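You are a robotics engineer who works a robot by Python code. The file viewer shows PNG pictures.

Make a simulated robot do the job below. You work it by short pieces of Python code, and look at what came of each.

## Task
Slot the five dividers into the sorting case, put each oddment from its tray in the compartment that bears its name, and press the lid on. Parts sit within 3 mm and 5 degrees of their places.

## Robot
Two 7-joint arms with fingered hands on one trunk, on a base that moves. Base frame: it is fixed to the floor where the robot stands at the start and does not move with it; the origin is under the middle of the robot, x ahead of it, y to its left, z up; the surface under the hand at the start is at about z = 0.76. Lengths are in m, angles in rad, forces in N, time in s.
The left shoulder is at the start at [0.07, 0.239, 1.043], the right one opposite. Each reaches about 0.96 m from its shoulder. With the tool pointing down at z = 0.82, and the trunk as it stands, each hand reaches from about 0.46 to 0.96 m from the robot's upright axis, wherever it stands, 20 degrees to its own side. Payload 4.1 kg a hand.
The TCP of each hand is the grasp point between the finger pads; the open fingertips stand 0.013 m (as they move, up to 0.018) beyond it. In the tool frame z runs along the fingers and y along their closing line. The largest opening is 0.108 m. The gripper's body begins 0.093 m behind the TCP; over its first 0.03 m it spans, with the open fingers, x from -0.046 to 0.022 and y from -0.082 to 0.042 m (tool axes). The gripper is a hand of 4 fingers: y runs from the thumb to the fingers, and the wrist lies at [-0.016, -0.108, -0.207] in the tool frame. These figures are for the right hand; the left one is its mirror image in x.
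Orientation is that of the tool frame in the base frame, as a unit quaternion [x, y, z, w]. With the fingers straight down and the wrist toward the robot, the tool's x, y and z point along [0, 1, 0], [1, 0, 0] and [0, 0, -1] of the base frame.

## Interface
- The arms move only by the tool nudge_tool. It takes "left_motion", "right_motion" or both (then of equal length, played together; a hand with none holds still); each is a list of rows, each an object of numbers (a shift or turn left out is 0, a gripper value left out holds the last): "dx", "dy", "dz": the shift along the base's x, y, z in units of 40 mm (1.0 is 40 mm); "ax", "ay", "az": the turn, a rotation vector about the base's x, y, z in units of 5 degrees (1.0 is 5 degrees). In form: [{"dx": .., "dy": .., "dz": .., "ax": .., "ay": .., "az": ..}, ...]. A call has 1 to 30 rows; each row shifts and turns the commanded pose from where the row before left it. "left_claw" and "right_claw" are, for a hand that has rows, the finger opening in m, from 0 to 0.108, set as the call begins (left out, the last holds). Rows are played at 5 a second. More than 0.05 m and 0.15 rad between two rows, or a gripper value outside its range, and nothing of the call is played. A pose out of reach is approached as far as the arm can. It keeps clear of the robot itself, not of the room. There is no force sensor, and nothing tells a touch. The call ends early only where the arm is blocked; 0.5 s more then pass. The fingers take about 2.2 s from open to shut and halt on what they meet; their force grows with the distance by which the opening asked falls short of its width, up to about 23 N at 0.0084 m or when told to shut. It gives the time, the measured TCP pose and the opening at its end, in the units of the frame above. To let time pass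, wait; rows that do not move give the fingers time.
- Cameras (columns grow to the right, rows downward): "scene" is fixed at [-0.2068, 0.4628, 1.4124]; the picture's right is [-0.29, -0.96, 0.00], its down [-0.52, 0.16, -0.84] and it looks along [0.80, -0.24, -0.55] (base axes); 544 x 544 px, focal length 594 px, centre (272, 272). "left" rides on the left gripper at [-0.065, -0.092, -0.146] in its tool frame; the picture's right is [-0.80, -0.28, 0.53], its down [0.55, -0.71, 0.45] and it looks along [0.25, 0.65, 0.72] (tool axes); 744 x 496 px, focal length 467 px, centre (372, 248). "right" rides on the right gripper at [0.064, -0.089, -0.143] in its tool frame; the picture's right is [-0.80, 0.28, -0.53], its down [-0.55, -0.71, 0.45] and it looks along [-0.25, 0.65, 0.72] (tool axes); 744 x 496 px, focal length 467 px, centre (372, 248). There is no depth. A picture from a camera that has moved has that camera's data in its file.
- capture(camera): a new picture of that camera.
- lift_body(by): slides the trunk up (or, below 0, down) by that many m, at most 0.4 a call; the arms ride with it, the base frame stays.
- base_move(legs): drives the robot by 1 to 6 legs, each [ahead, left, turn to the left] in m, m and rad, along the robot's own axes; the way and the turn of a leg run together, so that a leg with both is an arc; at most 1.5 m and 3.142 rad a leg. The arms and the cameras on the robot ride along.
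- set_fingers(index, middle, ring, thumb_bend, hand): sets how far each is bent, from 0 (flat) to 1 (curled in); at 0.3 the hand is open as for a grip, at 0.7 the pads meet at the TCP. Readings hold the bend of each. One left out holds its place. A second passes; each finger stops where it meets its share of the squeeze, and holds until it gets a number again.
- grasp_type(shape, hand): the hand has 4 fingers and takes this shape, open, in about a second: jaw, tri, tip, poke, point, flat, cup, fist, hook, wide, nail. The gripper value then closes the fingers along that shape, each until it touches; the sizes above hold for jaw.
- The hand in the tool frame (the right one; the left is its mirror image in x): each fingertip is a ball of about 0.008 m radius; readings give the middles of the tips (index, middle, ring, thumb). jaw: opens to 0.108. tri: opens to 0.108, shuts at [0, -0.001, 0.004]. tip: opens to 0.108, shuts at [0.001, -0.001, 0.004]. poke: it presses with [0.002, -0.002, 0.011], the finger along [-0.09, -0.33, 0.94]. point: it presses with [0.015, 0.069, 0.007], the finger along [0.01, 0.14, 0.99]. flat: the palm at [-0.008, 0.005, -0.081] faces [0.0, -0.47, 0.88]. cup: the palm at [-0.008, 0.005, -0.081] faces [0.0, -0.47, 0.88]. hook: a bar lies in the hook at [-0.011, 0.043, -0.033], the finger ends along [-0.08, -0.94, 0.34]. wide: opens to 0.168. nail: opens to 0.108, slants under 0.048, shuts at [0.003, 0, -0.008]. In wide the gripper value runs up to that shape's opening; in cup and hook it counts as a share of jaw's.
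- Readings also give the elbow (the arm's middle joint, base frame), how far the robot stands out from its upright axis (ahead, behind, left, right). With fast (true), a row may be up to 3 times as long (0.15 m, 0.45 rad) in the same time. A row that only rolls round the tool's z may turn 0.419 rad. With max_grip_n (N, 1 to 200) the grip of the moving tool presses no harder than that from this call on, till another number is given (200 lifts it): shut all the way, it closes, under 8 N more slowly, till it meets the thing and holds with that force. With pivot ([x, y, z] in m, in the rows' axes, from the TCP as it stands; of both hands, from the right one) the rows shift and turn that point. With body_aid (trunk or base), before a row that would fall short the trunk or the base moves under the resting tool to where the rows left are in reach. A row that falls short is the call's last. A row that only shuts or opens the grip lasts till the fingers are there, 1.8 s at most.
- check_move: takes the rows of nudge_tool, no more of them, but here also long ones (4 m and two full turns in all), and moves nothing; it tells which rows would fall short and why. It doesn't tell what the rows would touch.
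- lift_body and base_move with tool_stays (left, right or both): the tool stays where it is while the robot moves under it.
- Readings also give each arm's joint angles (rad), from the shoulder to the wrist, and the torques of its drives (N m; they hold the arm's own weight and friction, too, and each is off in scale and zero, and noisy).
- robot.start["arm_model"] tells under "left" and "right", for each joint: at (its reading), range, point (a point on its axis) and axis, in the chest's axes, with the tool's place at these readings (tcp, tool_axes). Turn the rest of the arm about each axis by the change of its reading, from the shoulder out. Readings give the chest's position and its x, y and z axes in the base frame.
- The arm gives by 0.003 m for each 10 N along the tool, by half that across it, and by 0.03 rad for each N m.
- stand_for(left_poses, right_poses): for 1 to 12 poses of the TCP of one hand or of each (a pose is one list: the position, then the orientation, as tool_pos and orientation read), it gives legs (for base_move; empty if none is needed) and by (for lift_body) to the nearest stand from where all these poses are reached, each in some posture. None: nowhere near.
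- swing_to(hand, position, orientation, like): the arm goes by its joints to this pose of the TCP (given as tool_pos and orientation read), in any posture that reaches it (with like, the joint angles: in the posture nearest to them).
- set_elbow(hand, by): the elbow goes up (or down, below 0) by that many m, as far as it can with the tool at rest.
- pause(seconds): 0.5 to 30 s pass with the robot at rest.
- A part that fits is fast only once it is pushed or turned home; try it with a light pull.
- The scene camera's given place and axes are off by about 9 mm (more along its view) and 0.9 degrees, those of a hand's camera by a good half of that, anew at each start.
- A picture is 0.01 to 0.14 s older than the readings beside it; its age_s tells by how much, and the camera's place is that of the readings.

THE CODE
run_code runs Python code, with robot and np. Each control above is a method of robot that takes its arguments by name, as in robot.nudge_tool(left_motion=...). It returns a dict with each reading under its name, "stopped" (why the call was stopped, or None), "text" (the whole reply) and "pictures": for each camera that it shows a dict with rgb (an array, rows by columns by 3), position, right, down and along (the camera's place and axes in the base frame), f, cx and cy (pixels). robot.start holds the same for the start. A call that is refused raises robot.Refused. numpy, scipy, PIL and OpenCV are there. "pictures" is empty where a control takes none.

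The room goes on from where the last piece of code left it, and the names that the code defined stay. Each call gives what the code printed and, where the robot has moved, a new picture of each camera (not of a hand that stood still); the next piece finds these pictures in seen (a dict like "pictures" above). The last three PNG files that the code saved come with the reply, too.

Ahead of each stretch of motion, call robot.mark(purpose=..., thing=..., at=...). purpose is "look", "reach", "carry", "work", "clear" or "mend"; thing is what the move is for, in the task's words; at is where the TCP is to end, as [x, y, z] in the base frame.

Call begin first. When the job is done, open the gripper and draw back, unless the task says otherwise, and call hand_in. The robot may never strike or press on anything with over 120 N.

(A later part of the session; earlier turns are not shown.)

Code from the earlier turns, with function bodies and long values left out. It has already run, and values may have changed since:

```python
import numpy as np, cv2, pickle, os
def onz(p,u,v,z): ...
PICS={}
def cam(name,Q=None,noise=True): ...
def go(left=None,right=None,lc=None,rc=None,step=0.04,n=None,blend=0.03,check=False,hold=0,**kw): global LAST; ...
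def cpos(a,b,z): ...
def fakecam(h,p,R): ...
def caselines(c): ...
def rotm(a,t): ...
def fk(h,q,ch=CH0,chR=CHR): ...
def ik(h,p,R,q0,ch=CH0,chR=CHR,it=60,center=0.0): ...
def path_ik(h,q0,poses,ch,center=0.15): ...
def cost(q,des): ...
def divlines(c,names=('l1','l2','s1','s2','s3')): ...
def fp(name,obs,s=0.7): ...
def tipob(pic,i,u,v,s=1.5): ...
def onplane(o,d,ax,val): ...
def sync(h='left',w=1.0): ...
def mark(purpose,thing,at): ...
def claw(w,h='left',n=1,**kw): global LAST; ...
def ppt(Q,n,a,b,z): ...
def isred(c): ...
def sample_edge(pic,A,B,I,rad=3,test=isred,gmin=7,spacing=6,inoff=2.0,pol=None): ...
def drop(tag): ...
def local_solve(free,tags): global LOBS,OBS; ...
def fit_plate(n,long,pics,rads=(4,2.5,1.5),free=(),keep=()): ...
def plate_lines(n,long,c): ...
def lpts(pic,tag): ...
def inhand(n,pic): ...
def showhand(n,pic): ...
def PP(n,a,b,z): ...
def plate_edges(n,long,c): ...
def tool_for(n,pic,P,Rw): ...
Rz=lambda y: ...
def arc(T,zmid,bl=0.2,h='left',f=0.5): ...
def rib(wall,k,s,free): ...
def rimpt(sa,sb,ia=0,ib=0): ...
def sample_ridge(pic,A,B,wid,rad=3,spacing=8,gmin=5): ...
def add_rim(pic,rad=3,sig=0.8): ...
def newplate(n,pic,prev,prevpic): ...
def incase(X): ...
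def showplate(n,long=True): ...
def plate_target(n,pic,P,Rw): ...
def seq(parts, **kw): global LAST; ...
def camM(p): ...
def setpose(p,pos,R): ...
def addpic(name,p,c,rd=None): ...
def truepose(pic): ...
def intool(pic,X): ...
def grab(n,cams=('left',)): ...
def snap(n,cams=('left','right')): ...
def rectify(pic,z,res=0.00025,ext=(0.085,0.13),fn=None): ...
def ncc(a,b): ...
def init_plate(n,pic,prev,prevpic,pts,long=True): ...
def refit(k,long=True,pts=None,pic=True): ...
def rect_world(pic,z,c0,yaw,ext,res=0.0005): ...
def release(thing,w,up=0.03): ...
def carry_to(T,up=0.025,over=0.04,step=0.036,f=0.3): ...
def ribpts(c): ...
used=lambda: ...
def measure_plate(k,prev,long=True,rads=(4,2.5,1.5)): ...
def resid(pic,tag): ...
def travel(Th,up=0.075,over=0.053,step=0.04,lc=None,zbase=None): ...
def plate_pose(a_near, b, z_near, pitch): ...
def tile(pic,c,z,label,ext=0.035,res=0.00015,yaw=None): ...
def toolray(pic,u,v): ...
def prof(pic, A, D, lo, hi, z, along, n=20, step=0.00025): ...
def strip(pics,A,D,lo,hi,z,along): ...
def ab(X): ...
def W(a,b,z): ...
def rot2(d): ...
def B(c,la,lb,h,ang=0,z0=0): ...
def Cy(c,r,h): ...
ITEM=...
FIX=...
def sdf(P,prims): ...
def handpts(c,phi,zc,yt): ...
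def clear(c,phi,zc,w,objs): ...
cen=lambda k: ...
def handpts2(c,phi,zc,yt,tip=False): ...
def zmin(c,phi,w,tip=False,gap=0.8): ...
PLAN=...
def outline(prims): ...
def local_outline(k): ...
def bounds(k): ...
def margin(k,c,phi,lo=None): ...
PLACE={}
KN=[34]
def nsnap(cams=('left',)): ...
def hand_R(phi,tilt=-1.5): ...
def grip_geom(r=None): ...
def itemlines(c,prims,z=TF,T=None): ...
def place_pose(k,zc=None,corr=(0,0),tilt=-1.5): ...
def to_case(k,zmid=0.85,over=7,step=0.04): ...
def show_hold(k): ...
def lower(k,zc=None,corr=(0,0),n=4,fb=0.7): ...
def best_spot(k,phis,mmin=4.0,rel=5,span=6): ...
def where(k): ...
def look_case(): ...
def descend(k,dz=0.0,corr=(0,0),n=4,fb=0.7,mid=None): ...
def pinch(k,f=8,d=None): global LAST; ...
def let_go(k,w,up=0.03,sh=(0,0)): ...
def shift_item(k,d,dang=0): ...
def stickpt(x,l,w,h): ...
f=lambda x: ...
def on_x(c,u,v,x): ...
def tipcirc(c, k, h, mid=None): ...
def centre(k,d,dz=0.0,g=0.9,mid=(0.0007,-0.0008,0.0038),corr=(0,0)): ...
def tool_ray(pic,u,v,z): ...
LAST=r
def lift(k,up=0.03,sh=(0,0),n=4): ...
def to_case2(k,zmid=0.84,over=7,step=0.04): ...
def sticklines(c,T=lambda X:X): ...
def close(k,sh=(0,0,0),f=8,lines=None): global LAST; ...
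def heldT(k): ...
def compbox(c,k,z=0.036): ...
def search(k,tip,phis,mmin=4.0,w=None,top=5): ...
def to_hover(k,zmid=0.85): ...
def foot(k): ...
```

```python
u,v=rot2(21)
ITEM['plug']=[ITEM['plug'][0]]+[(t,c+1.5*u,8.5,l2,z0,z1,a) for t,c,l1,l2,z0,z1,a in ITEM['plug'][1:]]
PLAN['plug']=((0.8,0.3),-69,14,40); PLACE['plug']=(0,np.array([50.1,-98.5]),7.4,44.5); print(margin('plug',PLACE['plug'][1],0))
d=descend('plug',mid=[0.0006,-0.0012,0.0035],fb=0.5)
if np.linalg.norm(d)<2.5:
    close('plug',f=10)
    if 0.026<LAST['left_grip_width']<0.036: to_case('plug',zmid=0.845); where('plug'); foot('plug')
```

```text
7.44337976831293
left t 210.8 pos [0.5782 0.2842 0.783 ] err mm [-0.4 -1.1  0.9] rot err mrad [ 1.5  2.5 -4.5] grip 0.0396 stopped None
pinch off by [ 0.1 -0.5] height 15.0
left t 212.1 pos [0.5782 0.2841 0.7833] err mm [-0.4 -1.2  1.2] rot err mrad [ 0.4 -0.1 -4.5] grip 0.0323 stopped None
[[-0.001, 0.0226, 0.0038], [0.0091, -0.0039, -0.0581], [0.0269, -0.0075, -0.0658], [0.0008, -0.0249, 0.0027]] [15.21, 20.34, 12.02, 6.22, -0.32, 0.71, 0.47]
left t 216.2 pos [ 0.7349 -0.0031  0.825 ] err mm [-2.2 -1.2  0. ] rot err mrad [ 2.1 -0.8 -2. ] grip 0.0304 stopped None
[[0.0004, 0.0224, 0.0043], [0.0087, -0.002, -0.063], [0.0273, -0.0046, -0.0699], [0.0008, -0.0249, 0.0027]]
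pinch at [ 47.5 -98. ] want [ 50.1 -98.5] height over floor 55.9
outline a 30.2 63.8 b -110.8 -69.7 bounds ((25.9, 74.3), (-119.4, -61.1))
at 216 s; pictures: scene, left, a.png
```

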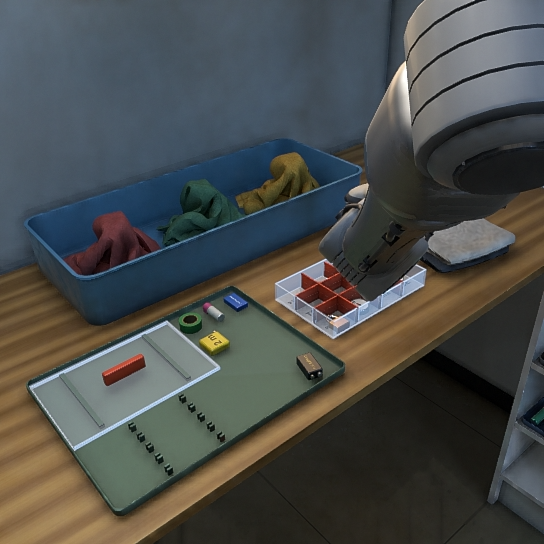

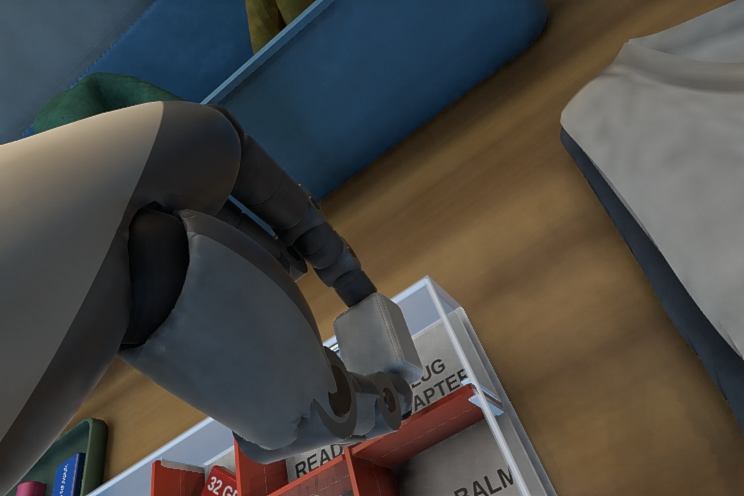

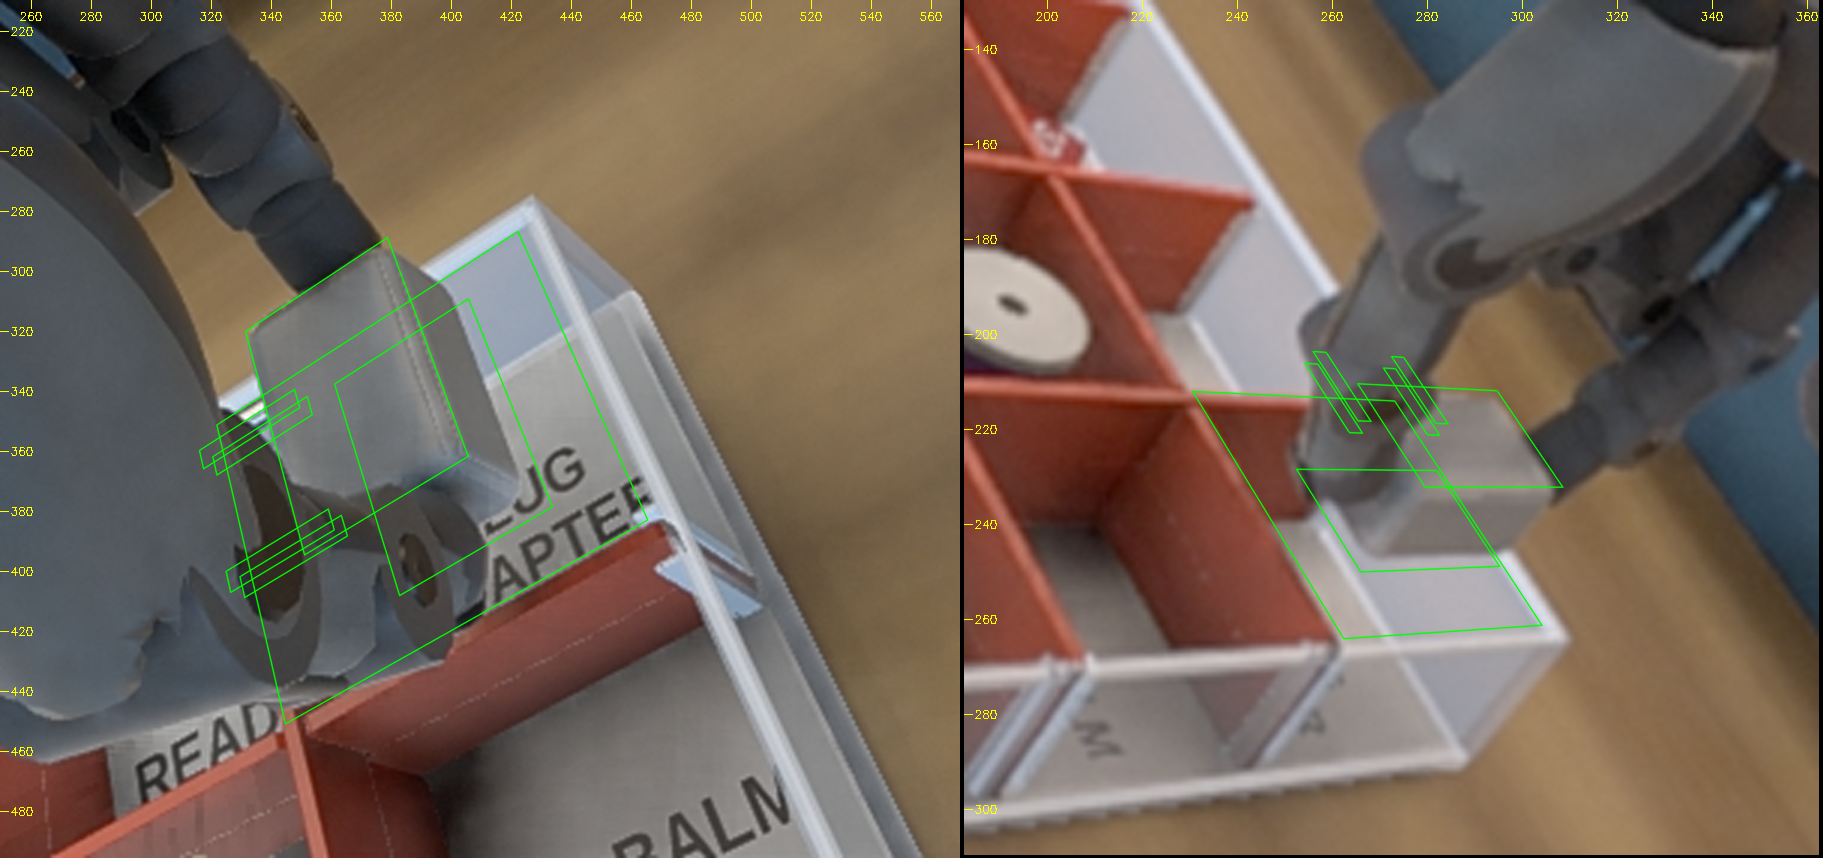

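```python
lower('plug',n=3,fb=0.9); foot('plug')
```

```text
left t 217.3 pos [ 0.7382 -0.0017  0.8141] err mm [-1.3 -0.2  0.5] rot err mrad [ 2.1 -0.8 -3.7] grip 0.0306 stopped None
pinch at [ 51.1 -98. ] height over floor 45.0
[[0.0004, 0.0224, 0.0043], [0.0087, -0.002, -0.063], [0.0273, -0.0046, -0.0699], [0.0008, -0.0249, 0.0027]]
outline a 33.8 67.3 b -110.7 -69.7 bounds ((25.9, 74.3), (-119.4, -61.1))
at 217 s; pictures: scene, left, a.png
```

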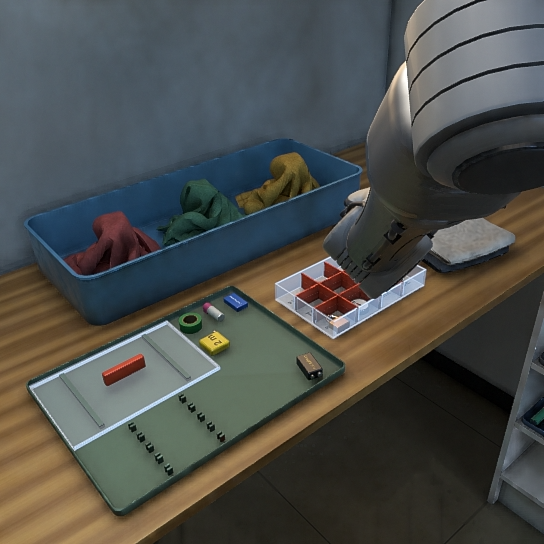

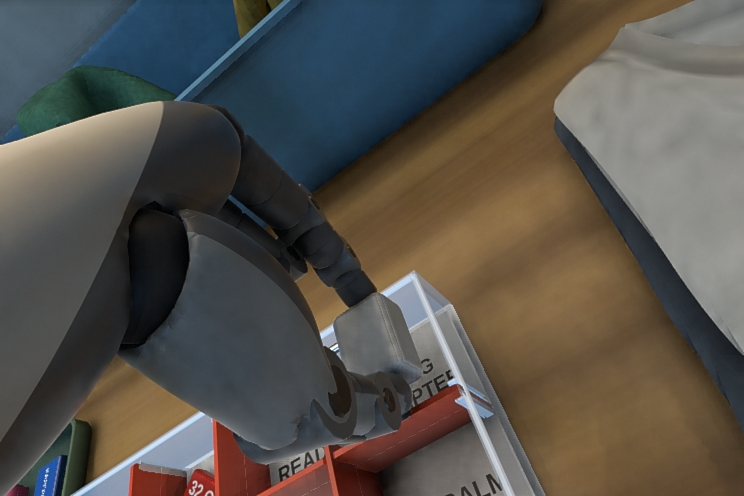

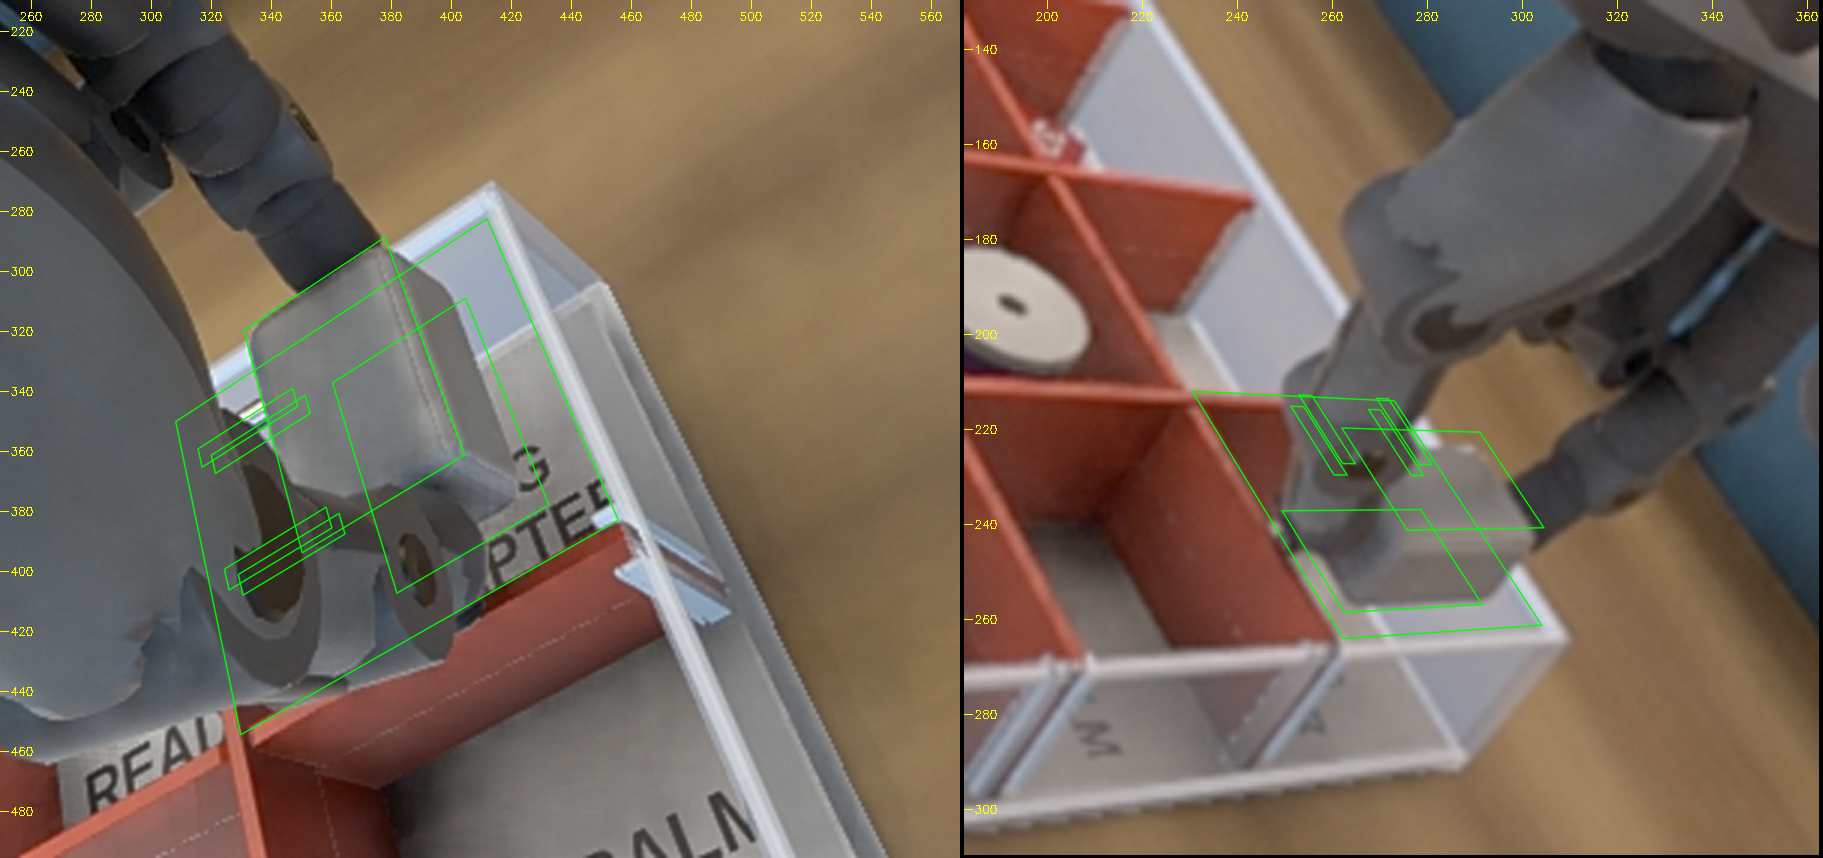

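```python
r=let_go('plug',0.040,0.03)
look_case()
```

```text
left t 219.6 pos [ 0.7364 -0.002   0.8443] err mm [-3.1 -0.5  0.7] rot err mrad [ 2.1 -0.8 -2. ] grip 0.0409 stopped None
[23.39, 0.61, 6.27, 9.26, -0.74, 0.18, 0.43]
at 220 s; pictures: scene, left, a.png
```

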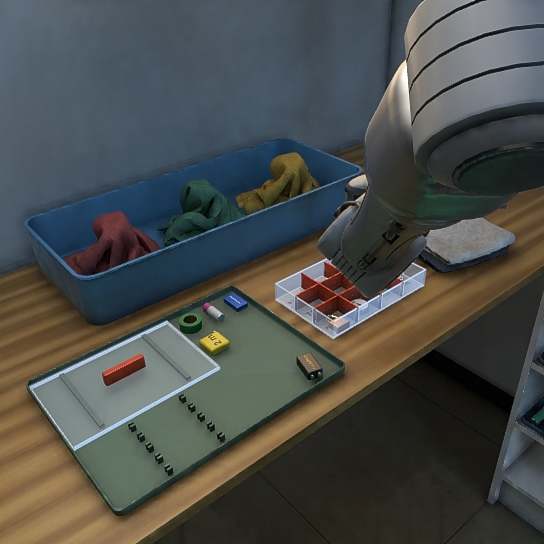

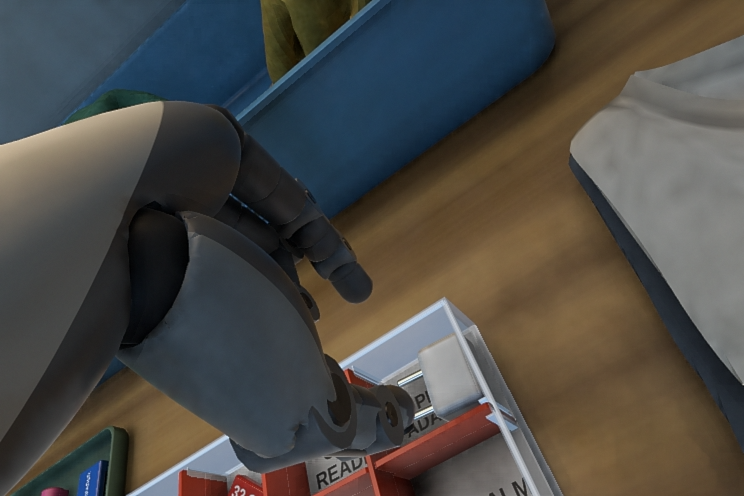

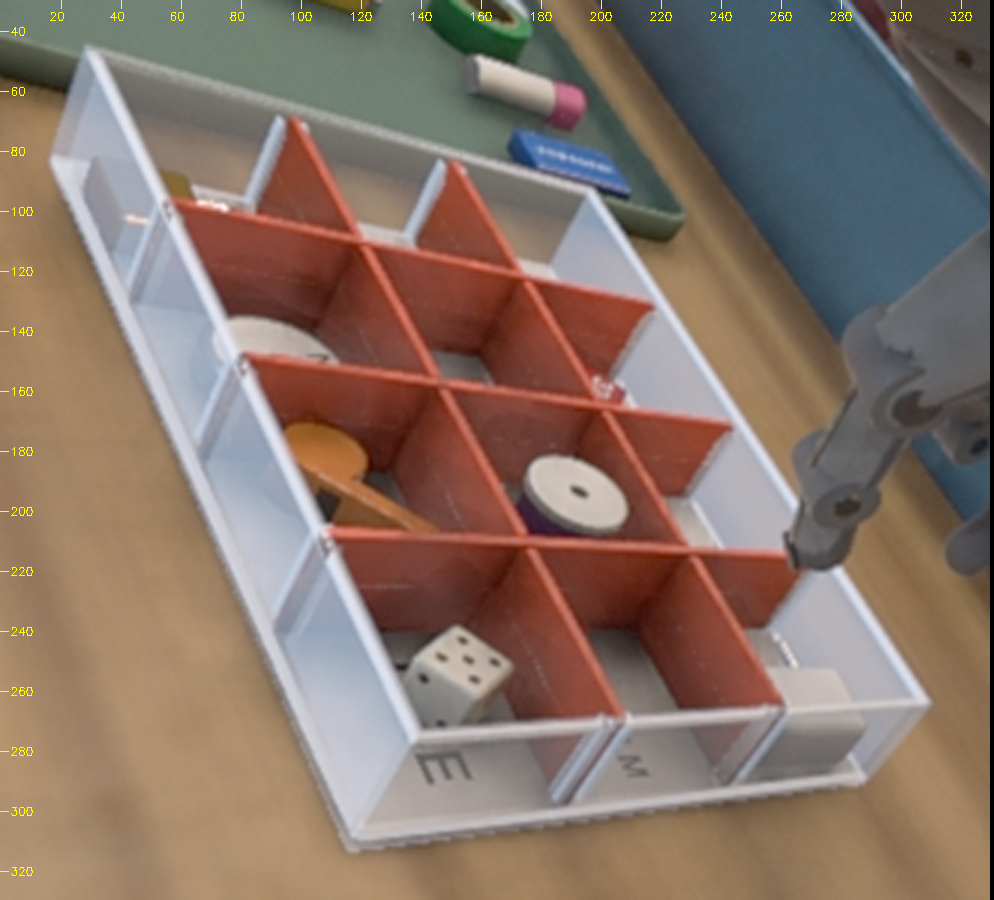

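```python
cs=cam('s55') if 's55' in PICS else cam('s0'); cl=cam('l%d'%KN[0])
for z in (0.82,0.84,0.86,0.88):
    print(z,[ab(onz(cs,*q,z)).round() for q in [(100,276),(330,184)]],[ab(onz(cl,*q,z)).round() for q in [(250,100),(365,10)]])
PLAN['card']=((0,0),0,9.0,49)
to_hover('card',zmid=0.848)
```

```text
0.82 [array([288., 366.]), array([ 288., -227.])] [array([339., -49.]), array([ 326., -170.])]
0.84 [array([257., 377.]), array([ 257., -196.])] [array([292., -63.]), array([ 280., -169.])]
0.86 [array([226., 388.]), array([ 227., -165.])] [array([245., -78.]), array([ 235., -169.])]
0.88 [array([195., 399.]), array([ 196., -135.])] [array([198., -92.]), array([ 189., -168.])]
left t 222.9 pos [0.6803 0.2848 0.8002] err mm [-1.1 -1.7  0.7] rot err mrad [ 2.1 -0.8 -3.7] grip 0.0486 stopped None
[[-0.0001, 0.0319, 0.0038], [0.0091, -0.0034, -0.0505], [0.0269, -0.0076, -0.0594], [0.0038, -0.0326, 0.0026]]
at 223 s; pictures: scene, left, a.png
```

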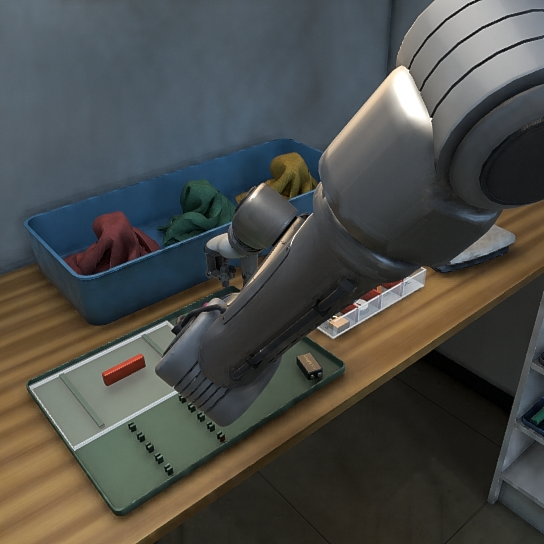

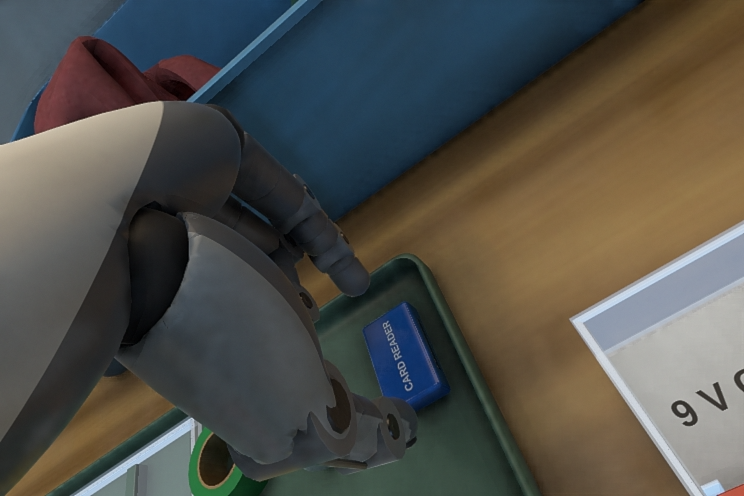

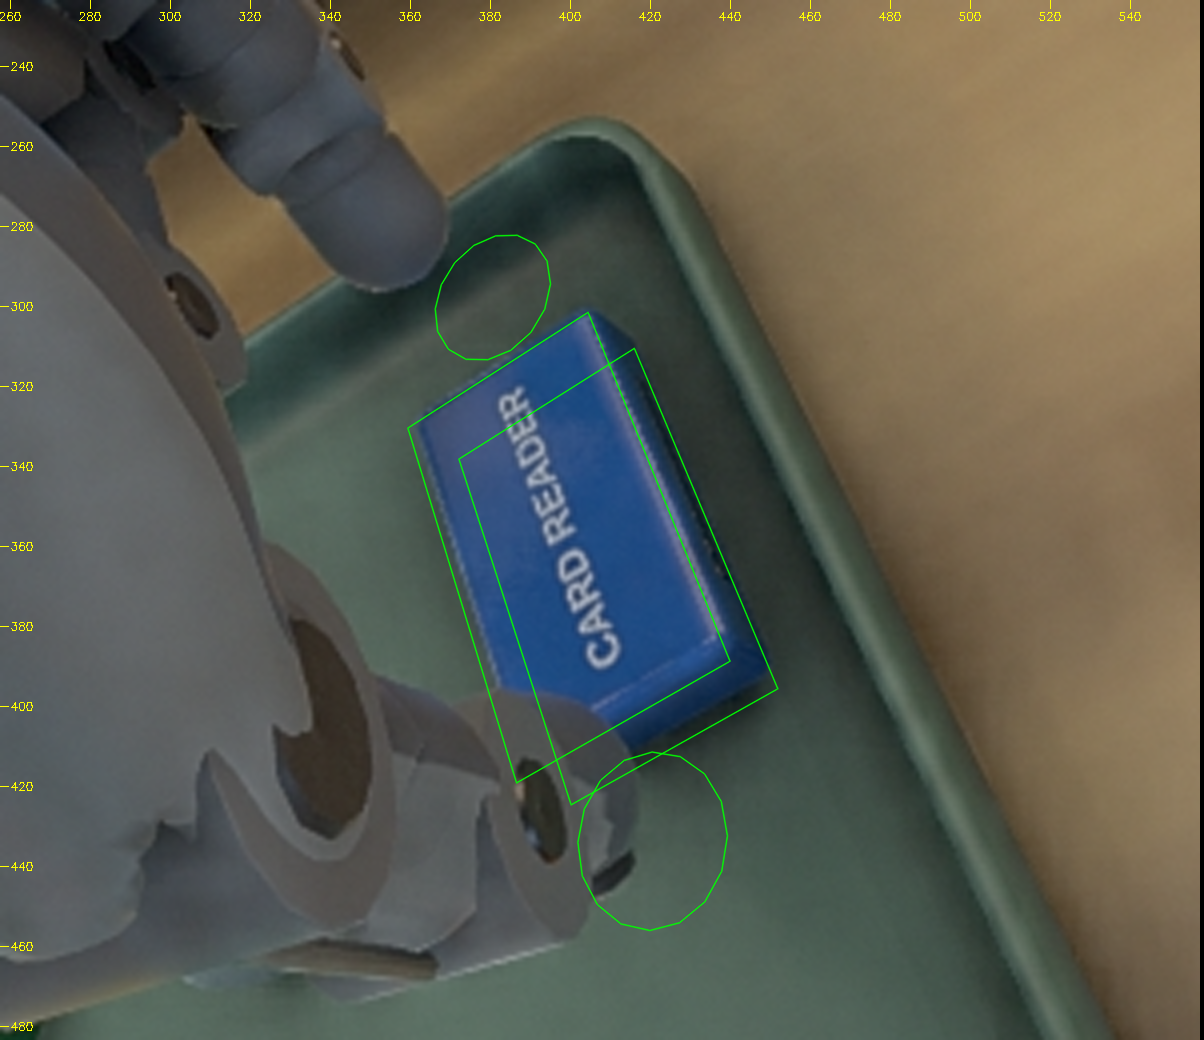

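```python
shift_item('card',(0.7,-0.2))
d=descend('card',dz=-0.0014,mid=[0.0012,-0.0012,0.0033],fb=0.5); print(LAST['left_joint torques'])
if np.linalg.norm(d)<2.5:
    close('card',(-0.5*d[0],-0.5*d[1],0) if np.linalg.norm(d)>1.5 else (0,0,0),f=8)
    if LAST['left_grip_width']>0.034: lift('card',0.028)
```

```text
left t 224.0 pos [0.6824 0.285  0.777 ] err mm [-1.7 -1.7  1.7] rot err mrad [ 0.4  0.3 -3.7] grip 0.049 stopped None
pinch off by [-1.4 -0.3] height 9.2
[15.91, 11.27, 7.55, 7.16, -0.36, 0.23, 0.35]
left t 225.1 pos [0.6822 0.2847 0.7769] err mm [-1.9 -2.   1.6] rot err mrad [ 0.4  0.3 -3.7] grip 0.0411 stopped None
[[-0.0001, 0.0255, 0.004], [0.0088, -0.0038, -0.0527], [0.0276, -0.007, -0.0624], [0.003, -0.0308, 0.0039]] [15.26, 11.7, 7.55, 7.59, -0.5, 0.39, 0.5]
left t 226.4 pos [0.6814 0.2859 0.8041] err mm [-2.7 -0.8  0.8] rot err mrad [ 1.6 -5.2 -3.7] grip 0.0396 stopped None
[[-0.0001, 0.0255, 0.004], [0.009, -0.0032, -0.0633], [0.0272, -0.004, -0.0707], [0.0016, -0.0302, 0.0027]]
at 226 s; pictures: scene, left, a.png
```

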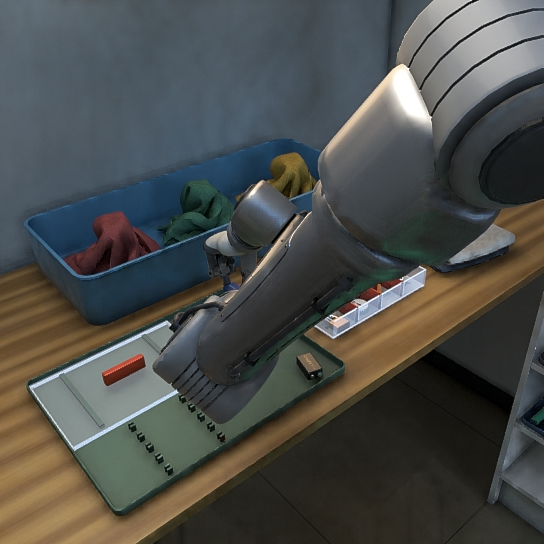

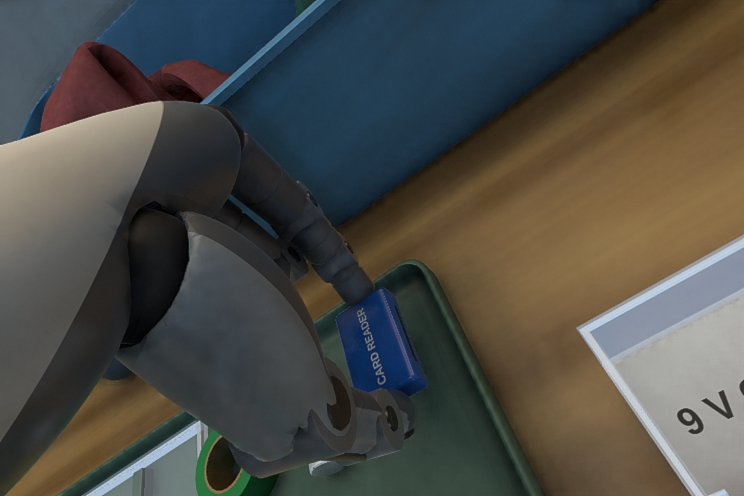

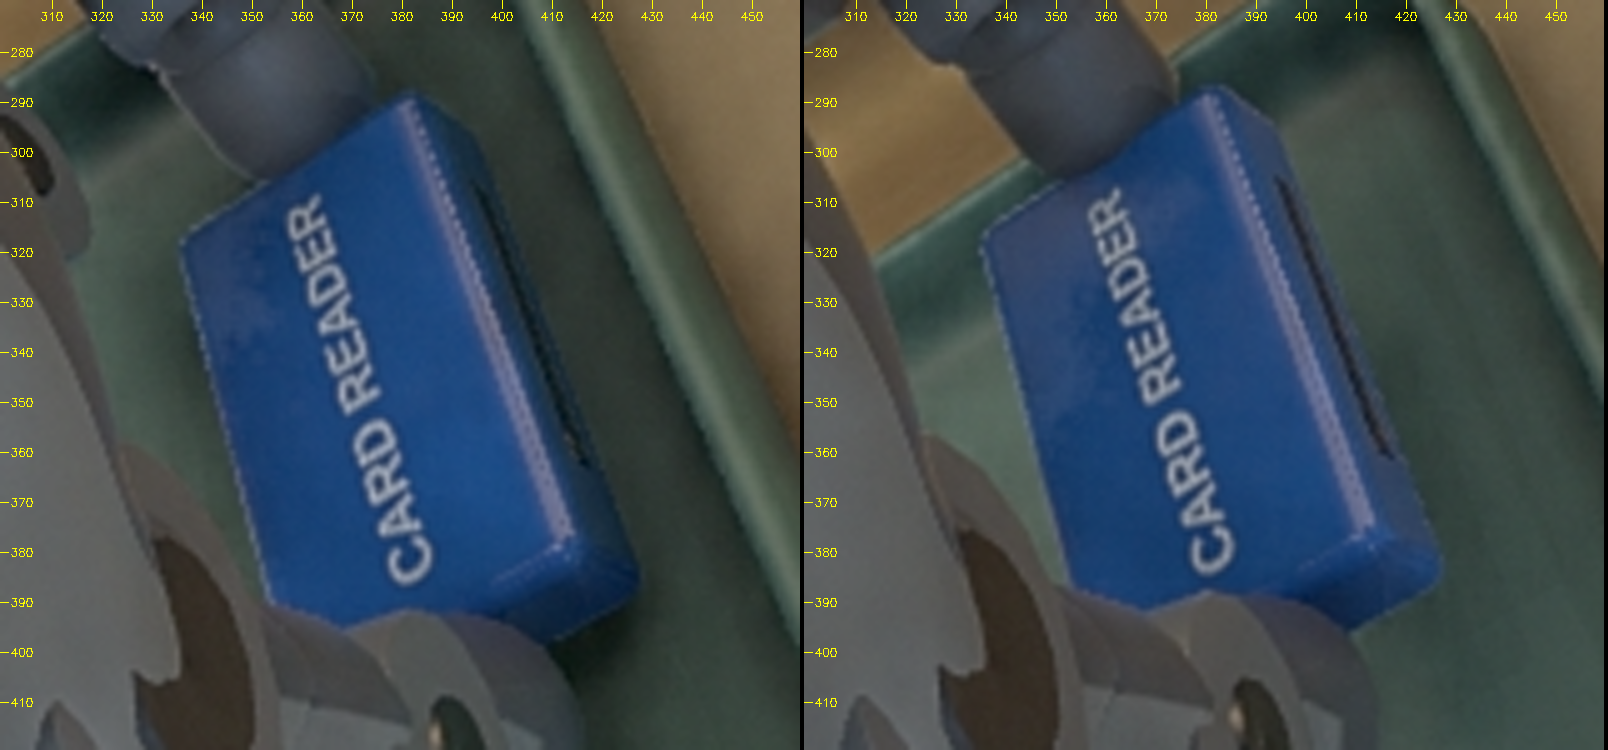

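```python
shift_item('card',(-2.5,0))
to_case2('card',zmid=0.834); foot('card')
```

```text
left t 230.3 pos [0.7059 0.0554 0.8204] err mm [-3.1 -2.6  0.3] rot err mrad [-4.1 -1.7 -7.6] grip 0.0392 stopped None
[[-0.0001, 0.0255, 0.004], [0.009, -0.0032, -0.0633], [0.0272, -0.004, -0.0707], [0.0016, -0.0302, 0.0027]]
pinch at [ 45.6 -31.2] want [ 49.5 -30. ] height over floor 51.4
outline a 33.8 59.5 b -53.4 -9.8 bounds ((25.9, 74.3), (-58.7, -1.2))
at 230 s; pictures: scene, left, a.png
```

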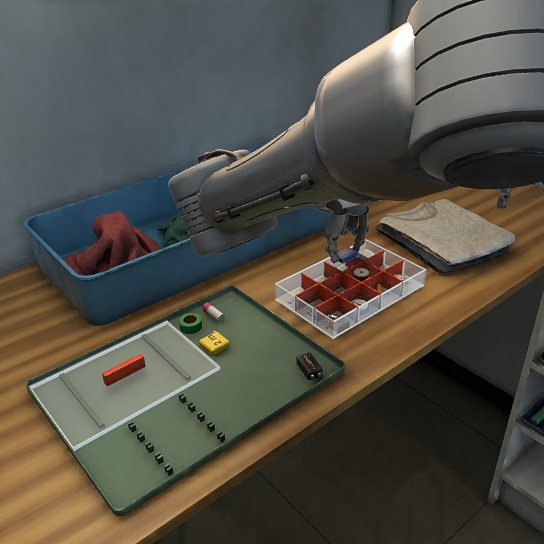

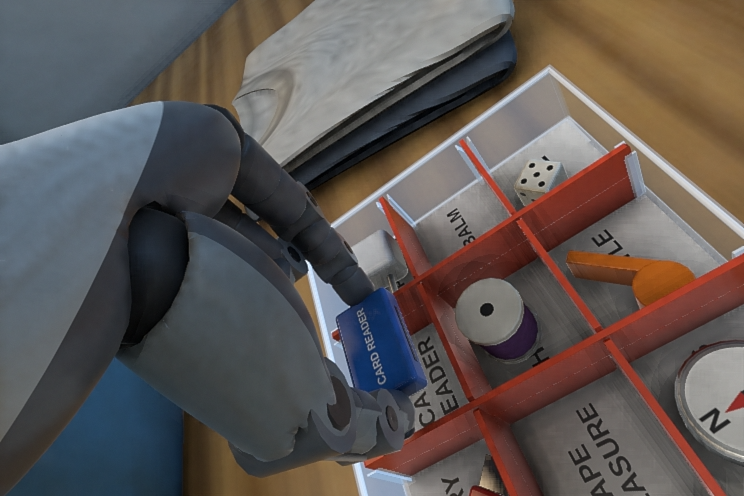

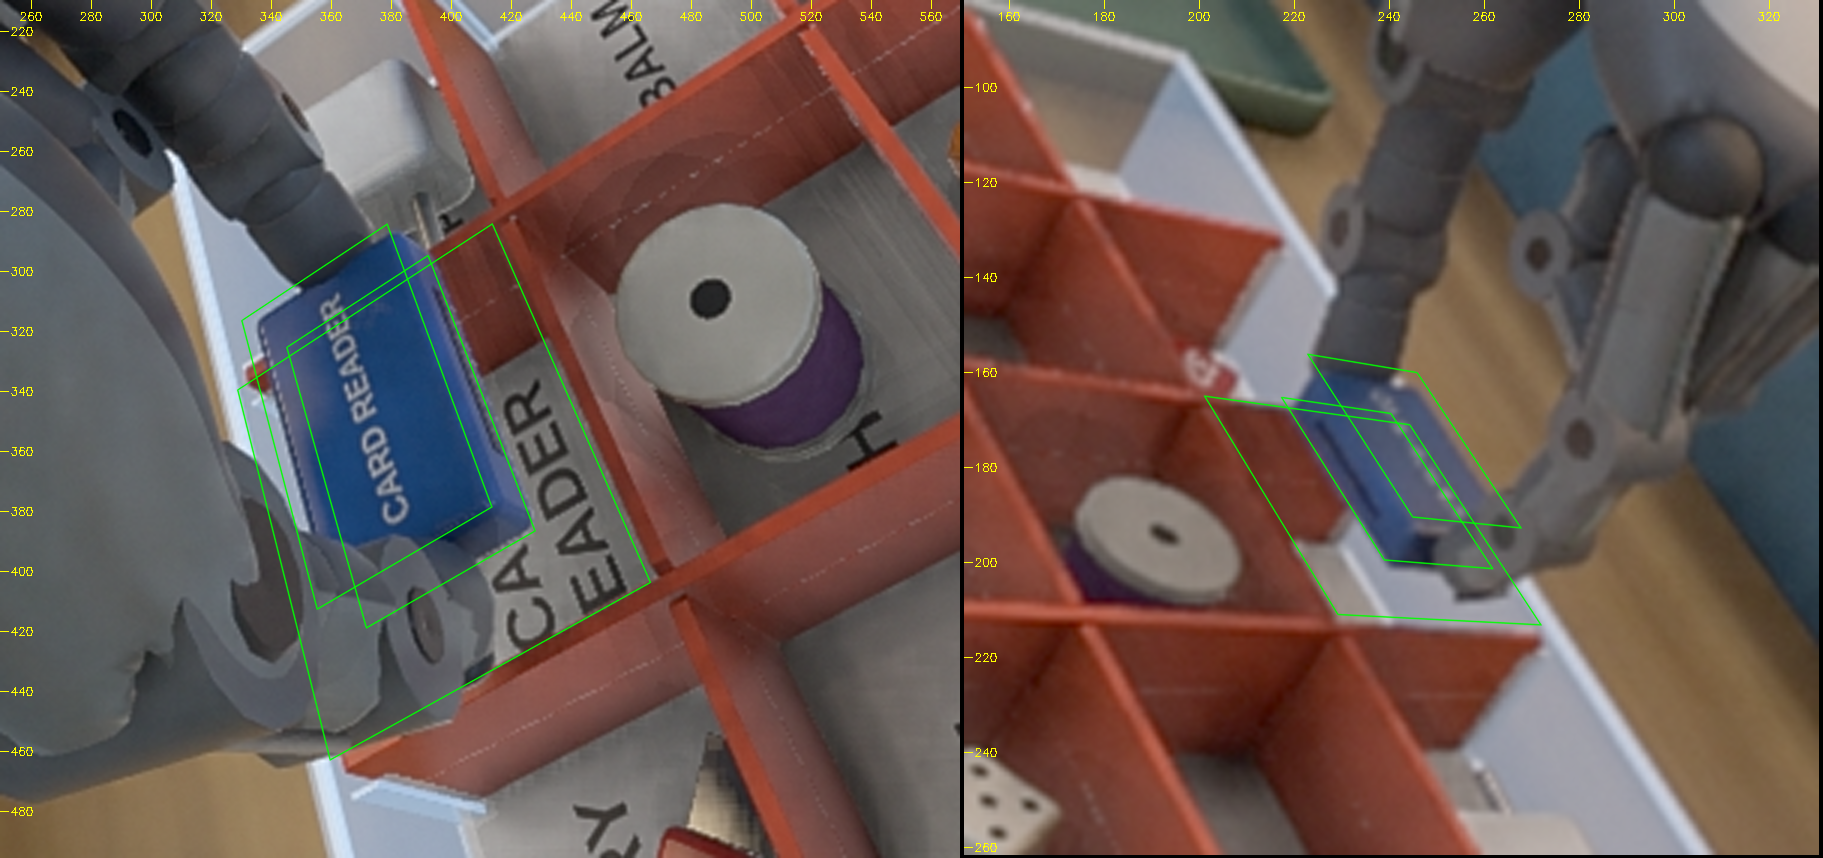

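```python
lower('card',n=3,fb=0.7); foot('card')
```

```text
left t 232.2 pos [0.7099 0.0582 0.8138] err mm [-1.3 -1.6  1.8] rot err mrad [-4.1 -1.7 -5.6] grip 0.0392 stopped None
pinch at [ 50.4 -30.2] height over floor 44.8
[[-0.0001, 0.0255, 0.004], [0.009, -0.0032, -0.0633], [0.0272, -0.004, -0.0707], [0.0016, -0.0302, 0.0027]]
outline a 38.6 64.2 b -52.4 -8.8 bounds ((25.9, 74.3), (-58.7, -1.2))
at 232 s; pictures: scene, left, a.png
```

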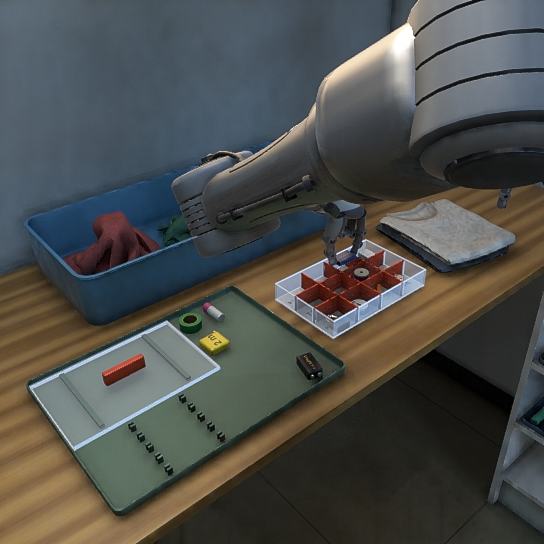

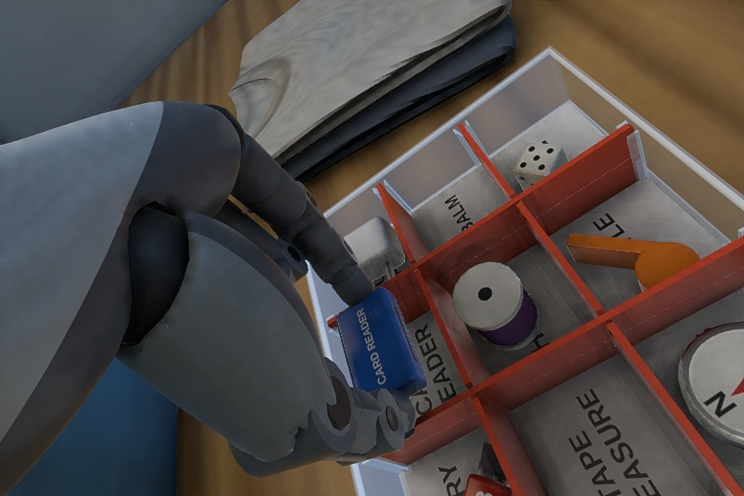

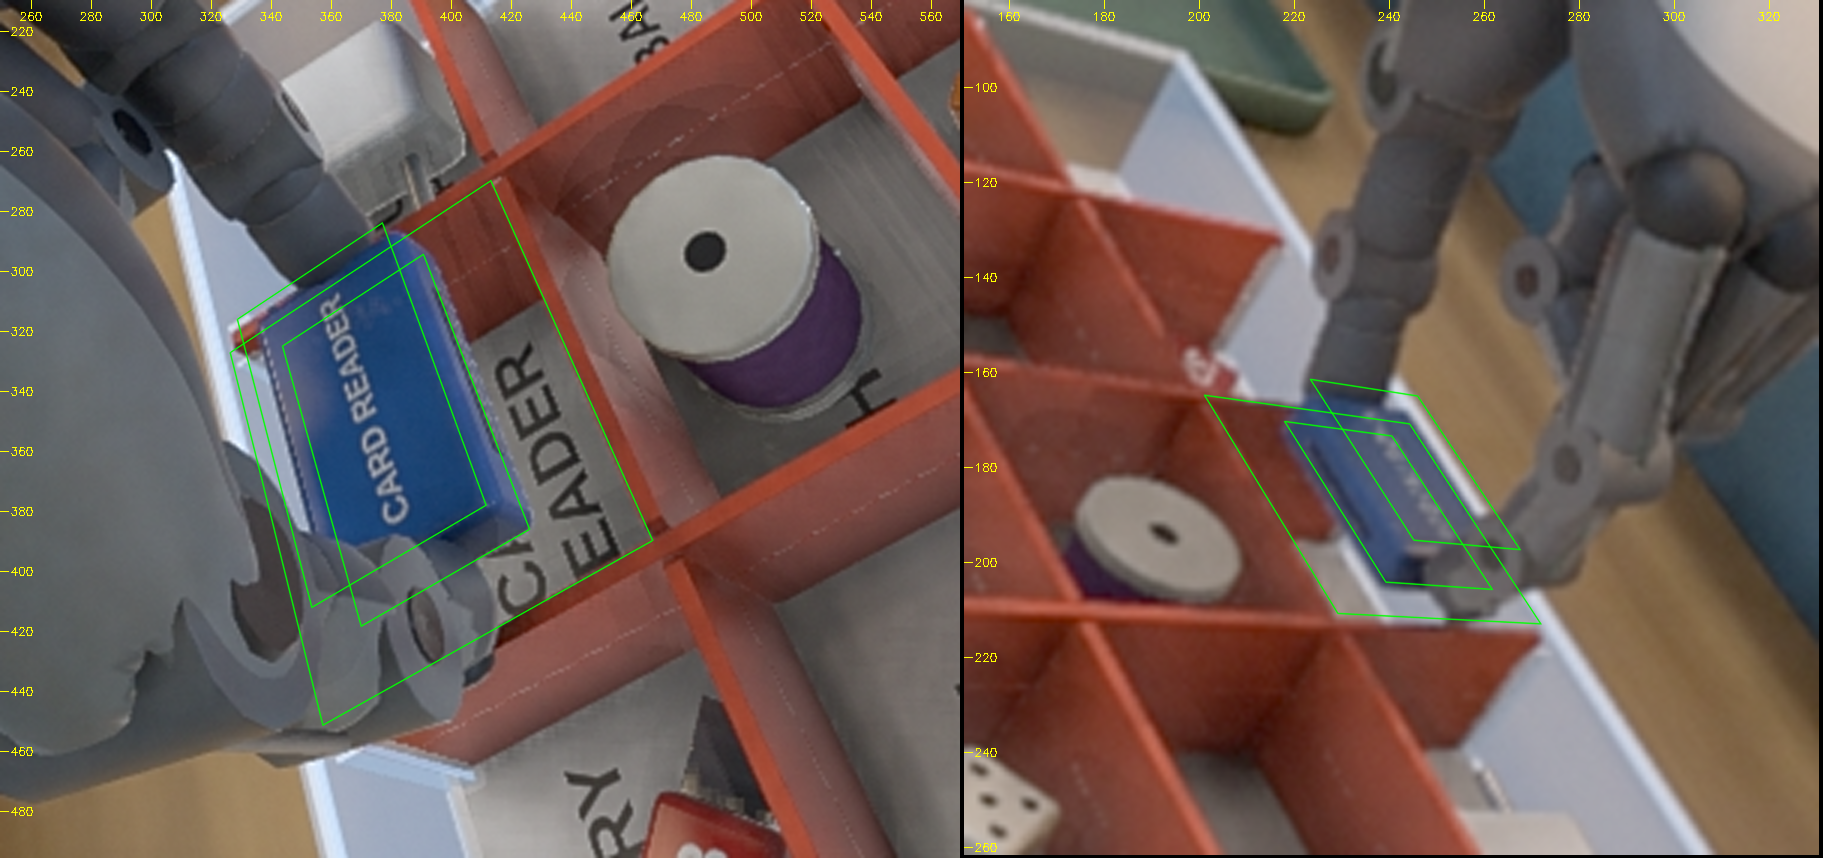

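```python
r=let_go('card',0.048,0.03)
look_case()
PLAN['cell']=(np.array([-0.5,0.15]),-106,10.5,31)
search('cell',True,[-30,-20,-15,-10,0,15],w=26.5)
PLAN['tapem']=((0,0),0,11,45)
search('tapem',True,[-90,0],mmin=2.0,w=39.5)
PLAN['tape']=((0,0),0,12,46)
search('tape',True,[-90,-70,-55,0,55],mmin=3.0,w=41)
PLAN['balm']=((0,0),-90,9,22)
search('balm',True,[-40,-35,-30,-20,0],w=17)
live=lambda ks:{**{k:ITEM[k] for k in ks},**FIX}
def clr(k,ks):
    off,phi,zc,w=PLAN[k]; Hp=handpts2(cen(k)+off,phi,zc,w/2+8,True); return {j:round(float((sdf(Hp[:,:3],v)-Hp[:,3]).min()),1) for j,v in live(ks).items()}
for k in ('cell','tapem','tape','balm'): print(k,clr(k,['cell','tapem','tape','balm']))
```

```text
left t 234.5 pos [0.7089 0.0588 0.8428] err mm [-2.3 -1.   0.8] rot err mrad [-2.1 -1.3 -5.6] grip 0.0475 stopped None
[25.73, 12.17, 12.29, 5.47, -0.1, 0.56, 0.45]
cell -10 deepest [ 43.   -4.  -10.   46.1  91.2] widest [ 43.   -4.  -10.   46.1  91.2]
cell 0 deepest [43.  -5.7  0.  44.1 91.2] widest [43.  -5.7  0.  44.1 91.2]
tapem -90 deepest [ 42.5  -2.8 -90.    0.   37. ] widest [ 43.   -4.2 -90.    0.   28. ]
tapem 0 deepest [43.  -2.5  0.  -2.  23. ] widest [43.  -2.5  0.  -2.  23. ]
tape -90 deepest [ 42.5  -3.1 -90.    0.   84.2] widest [ 43.   -3.5 -90.    0.   85.2]
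tape -70 deepest [ 43.   -3.5 -70.    0.   85.2] widest [ 43.   -3.5 -70.    0.   85.2]
tape -55 deepest [ 42.   -3.5 -55.    0.   88.2] widest [ 42.   -3.5 -55.    0.   88.2]
tape 0 deepest [43.  -3.5  0.   0.  85.2] widest [43.  -3.5  0.   0.  85.2]
tape 55 deepest [41.5 -3.5 55.   0.  89.2] widest [41.5 -3.5 55.   0.  89.2]
balm -35 deepest [ 33.5  -4.  -35.    0.  -92.2] widest [ 33.5  -4.  -35.    0.  -92.2]
balm -30 deepest [ 35.5  -5.3 -30.    0.  -90.2] widest [ 35.5  -5.3 -30.    0.  -90.2]
balm -20 deepest [ 38.   -5.3 -20.    0.  -90.2] widest [ 38.   -5.3 -20.    0.  -90.2]
balm 0 deepest [ 40.   -5.7   0.    0.  -91.2] widest [ 40.5  -6.6   0.    1.  -90.2]
cell {'cell': 2.7, 'tapem': 111.1, 'tape': 187.6, 'balm': 179.2, 'rimR': 10.9, 'rimF': 246.8, 'lid': 106.8}
tapem {'cell': 104.5, 'tapem': 3.2, 'tape': 16.1, 'balm': 38.0, 'rimR': 115.0, 'rimF': 80.6, 'lid': 18.5}
tape {'cell': 168.4, 'tapem': 15.6, 'tape': 2.7, 'balm': 35.1, 'rimR': 116.4, 'rimF': 5.6, 'lid': 17.3}
balm {'cell': 187.5, 'tapem': 46.2, 'tape': -2.0, 'balm': 2.7, 'rimR': 42.6, 'rimF': 35.6, 'lid': 43.8}
at 234 s; pictures: scene, left, a.png
```

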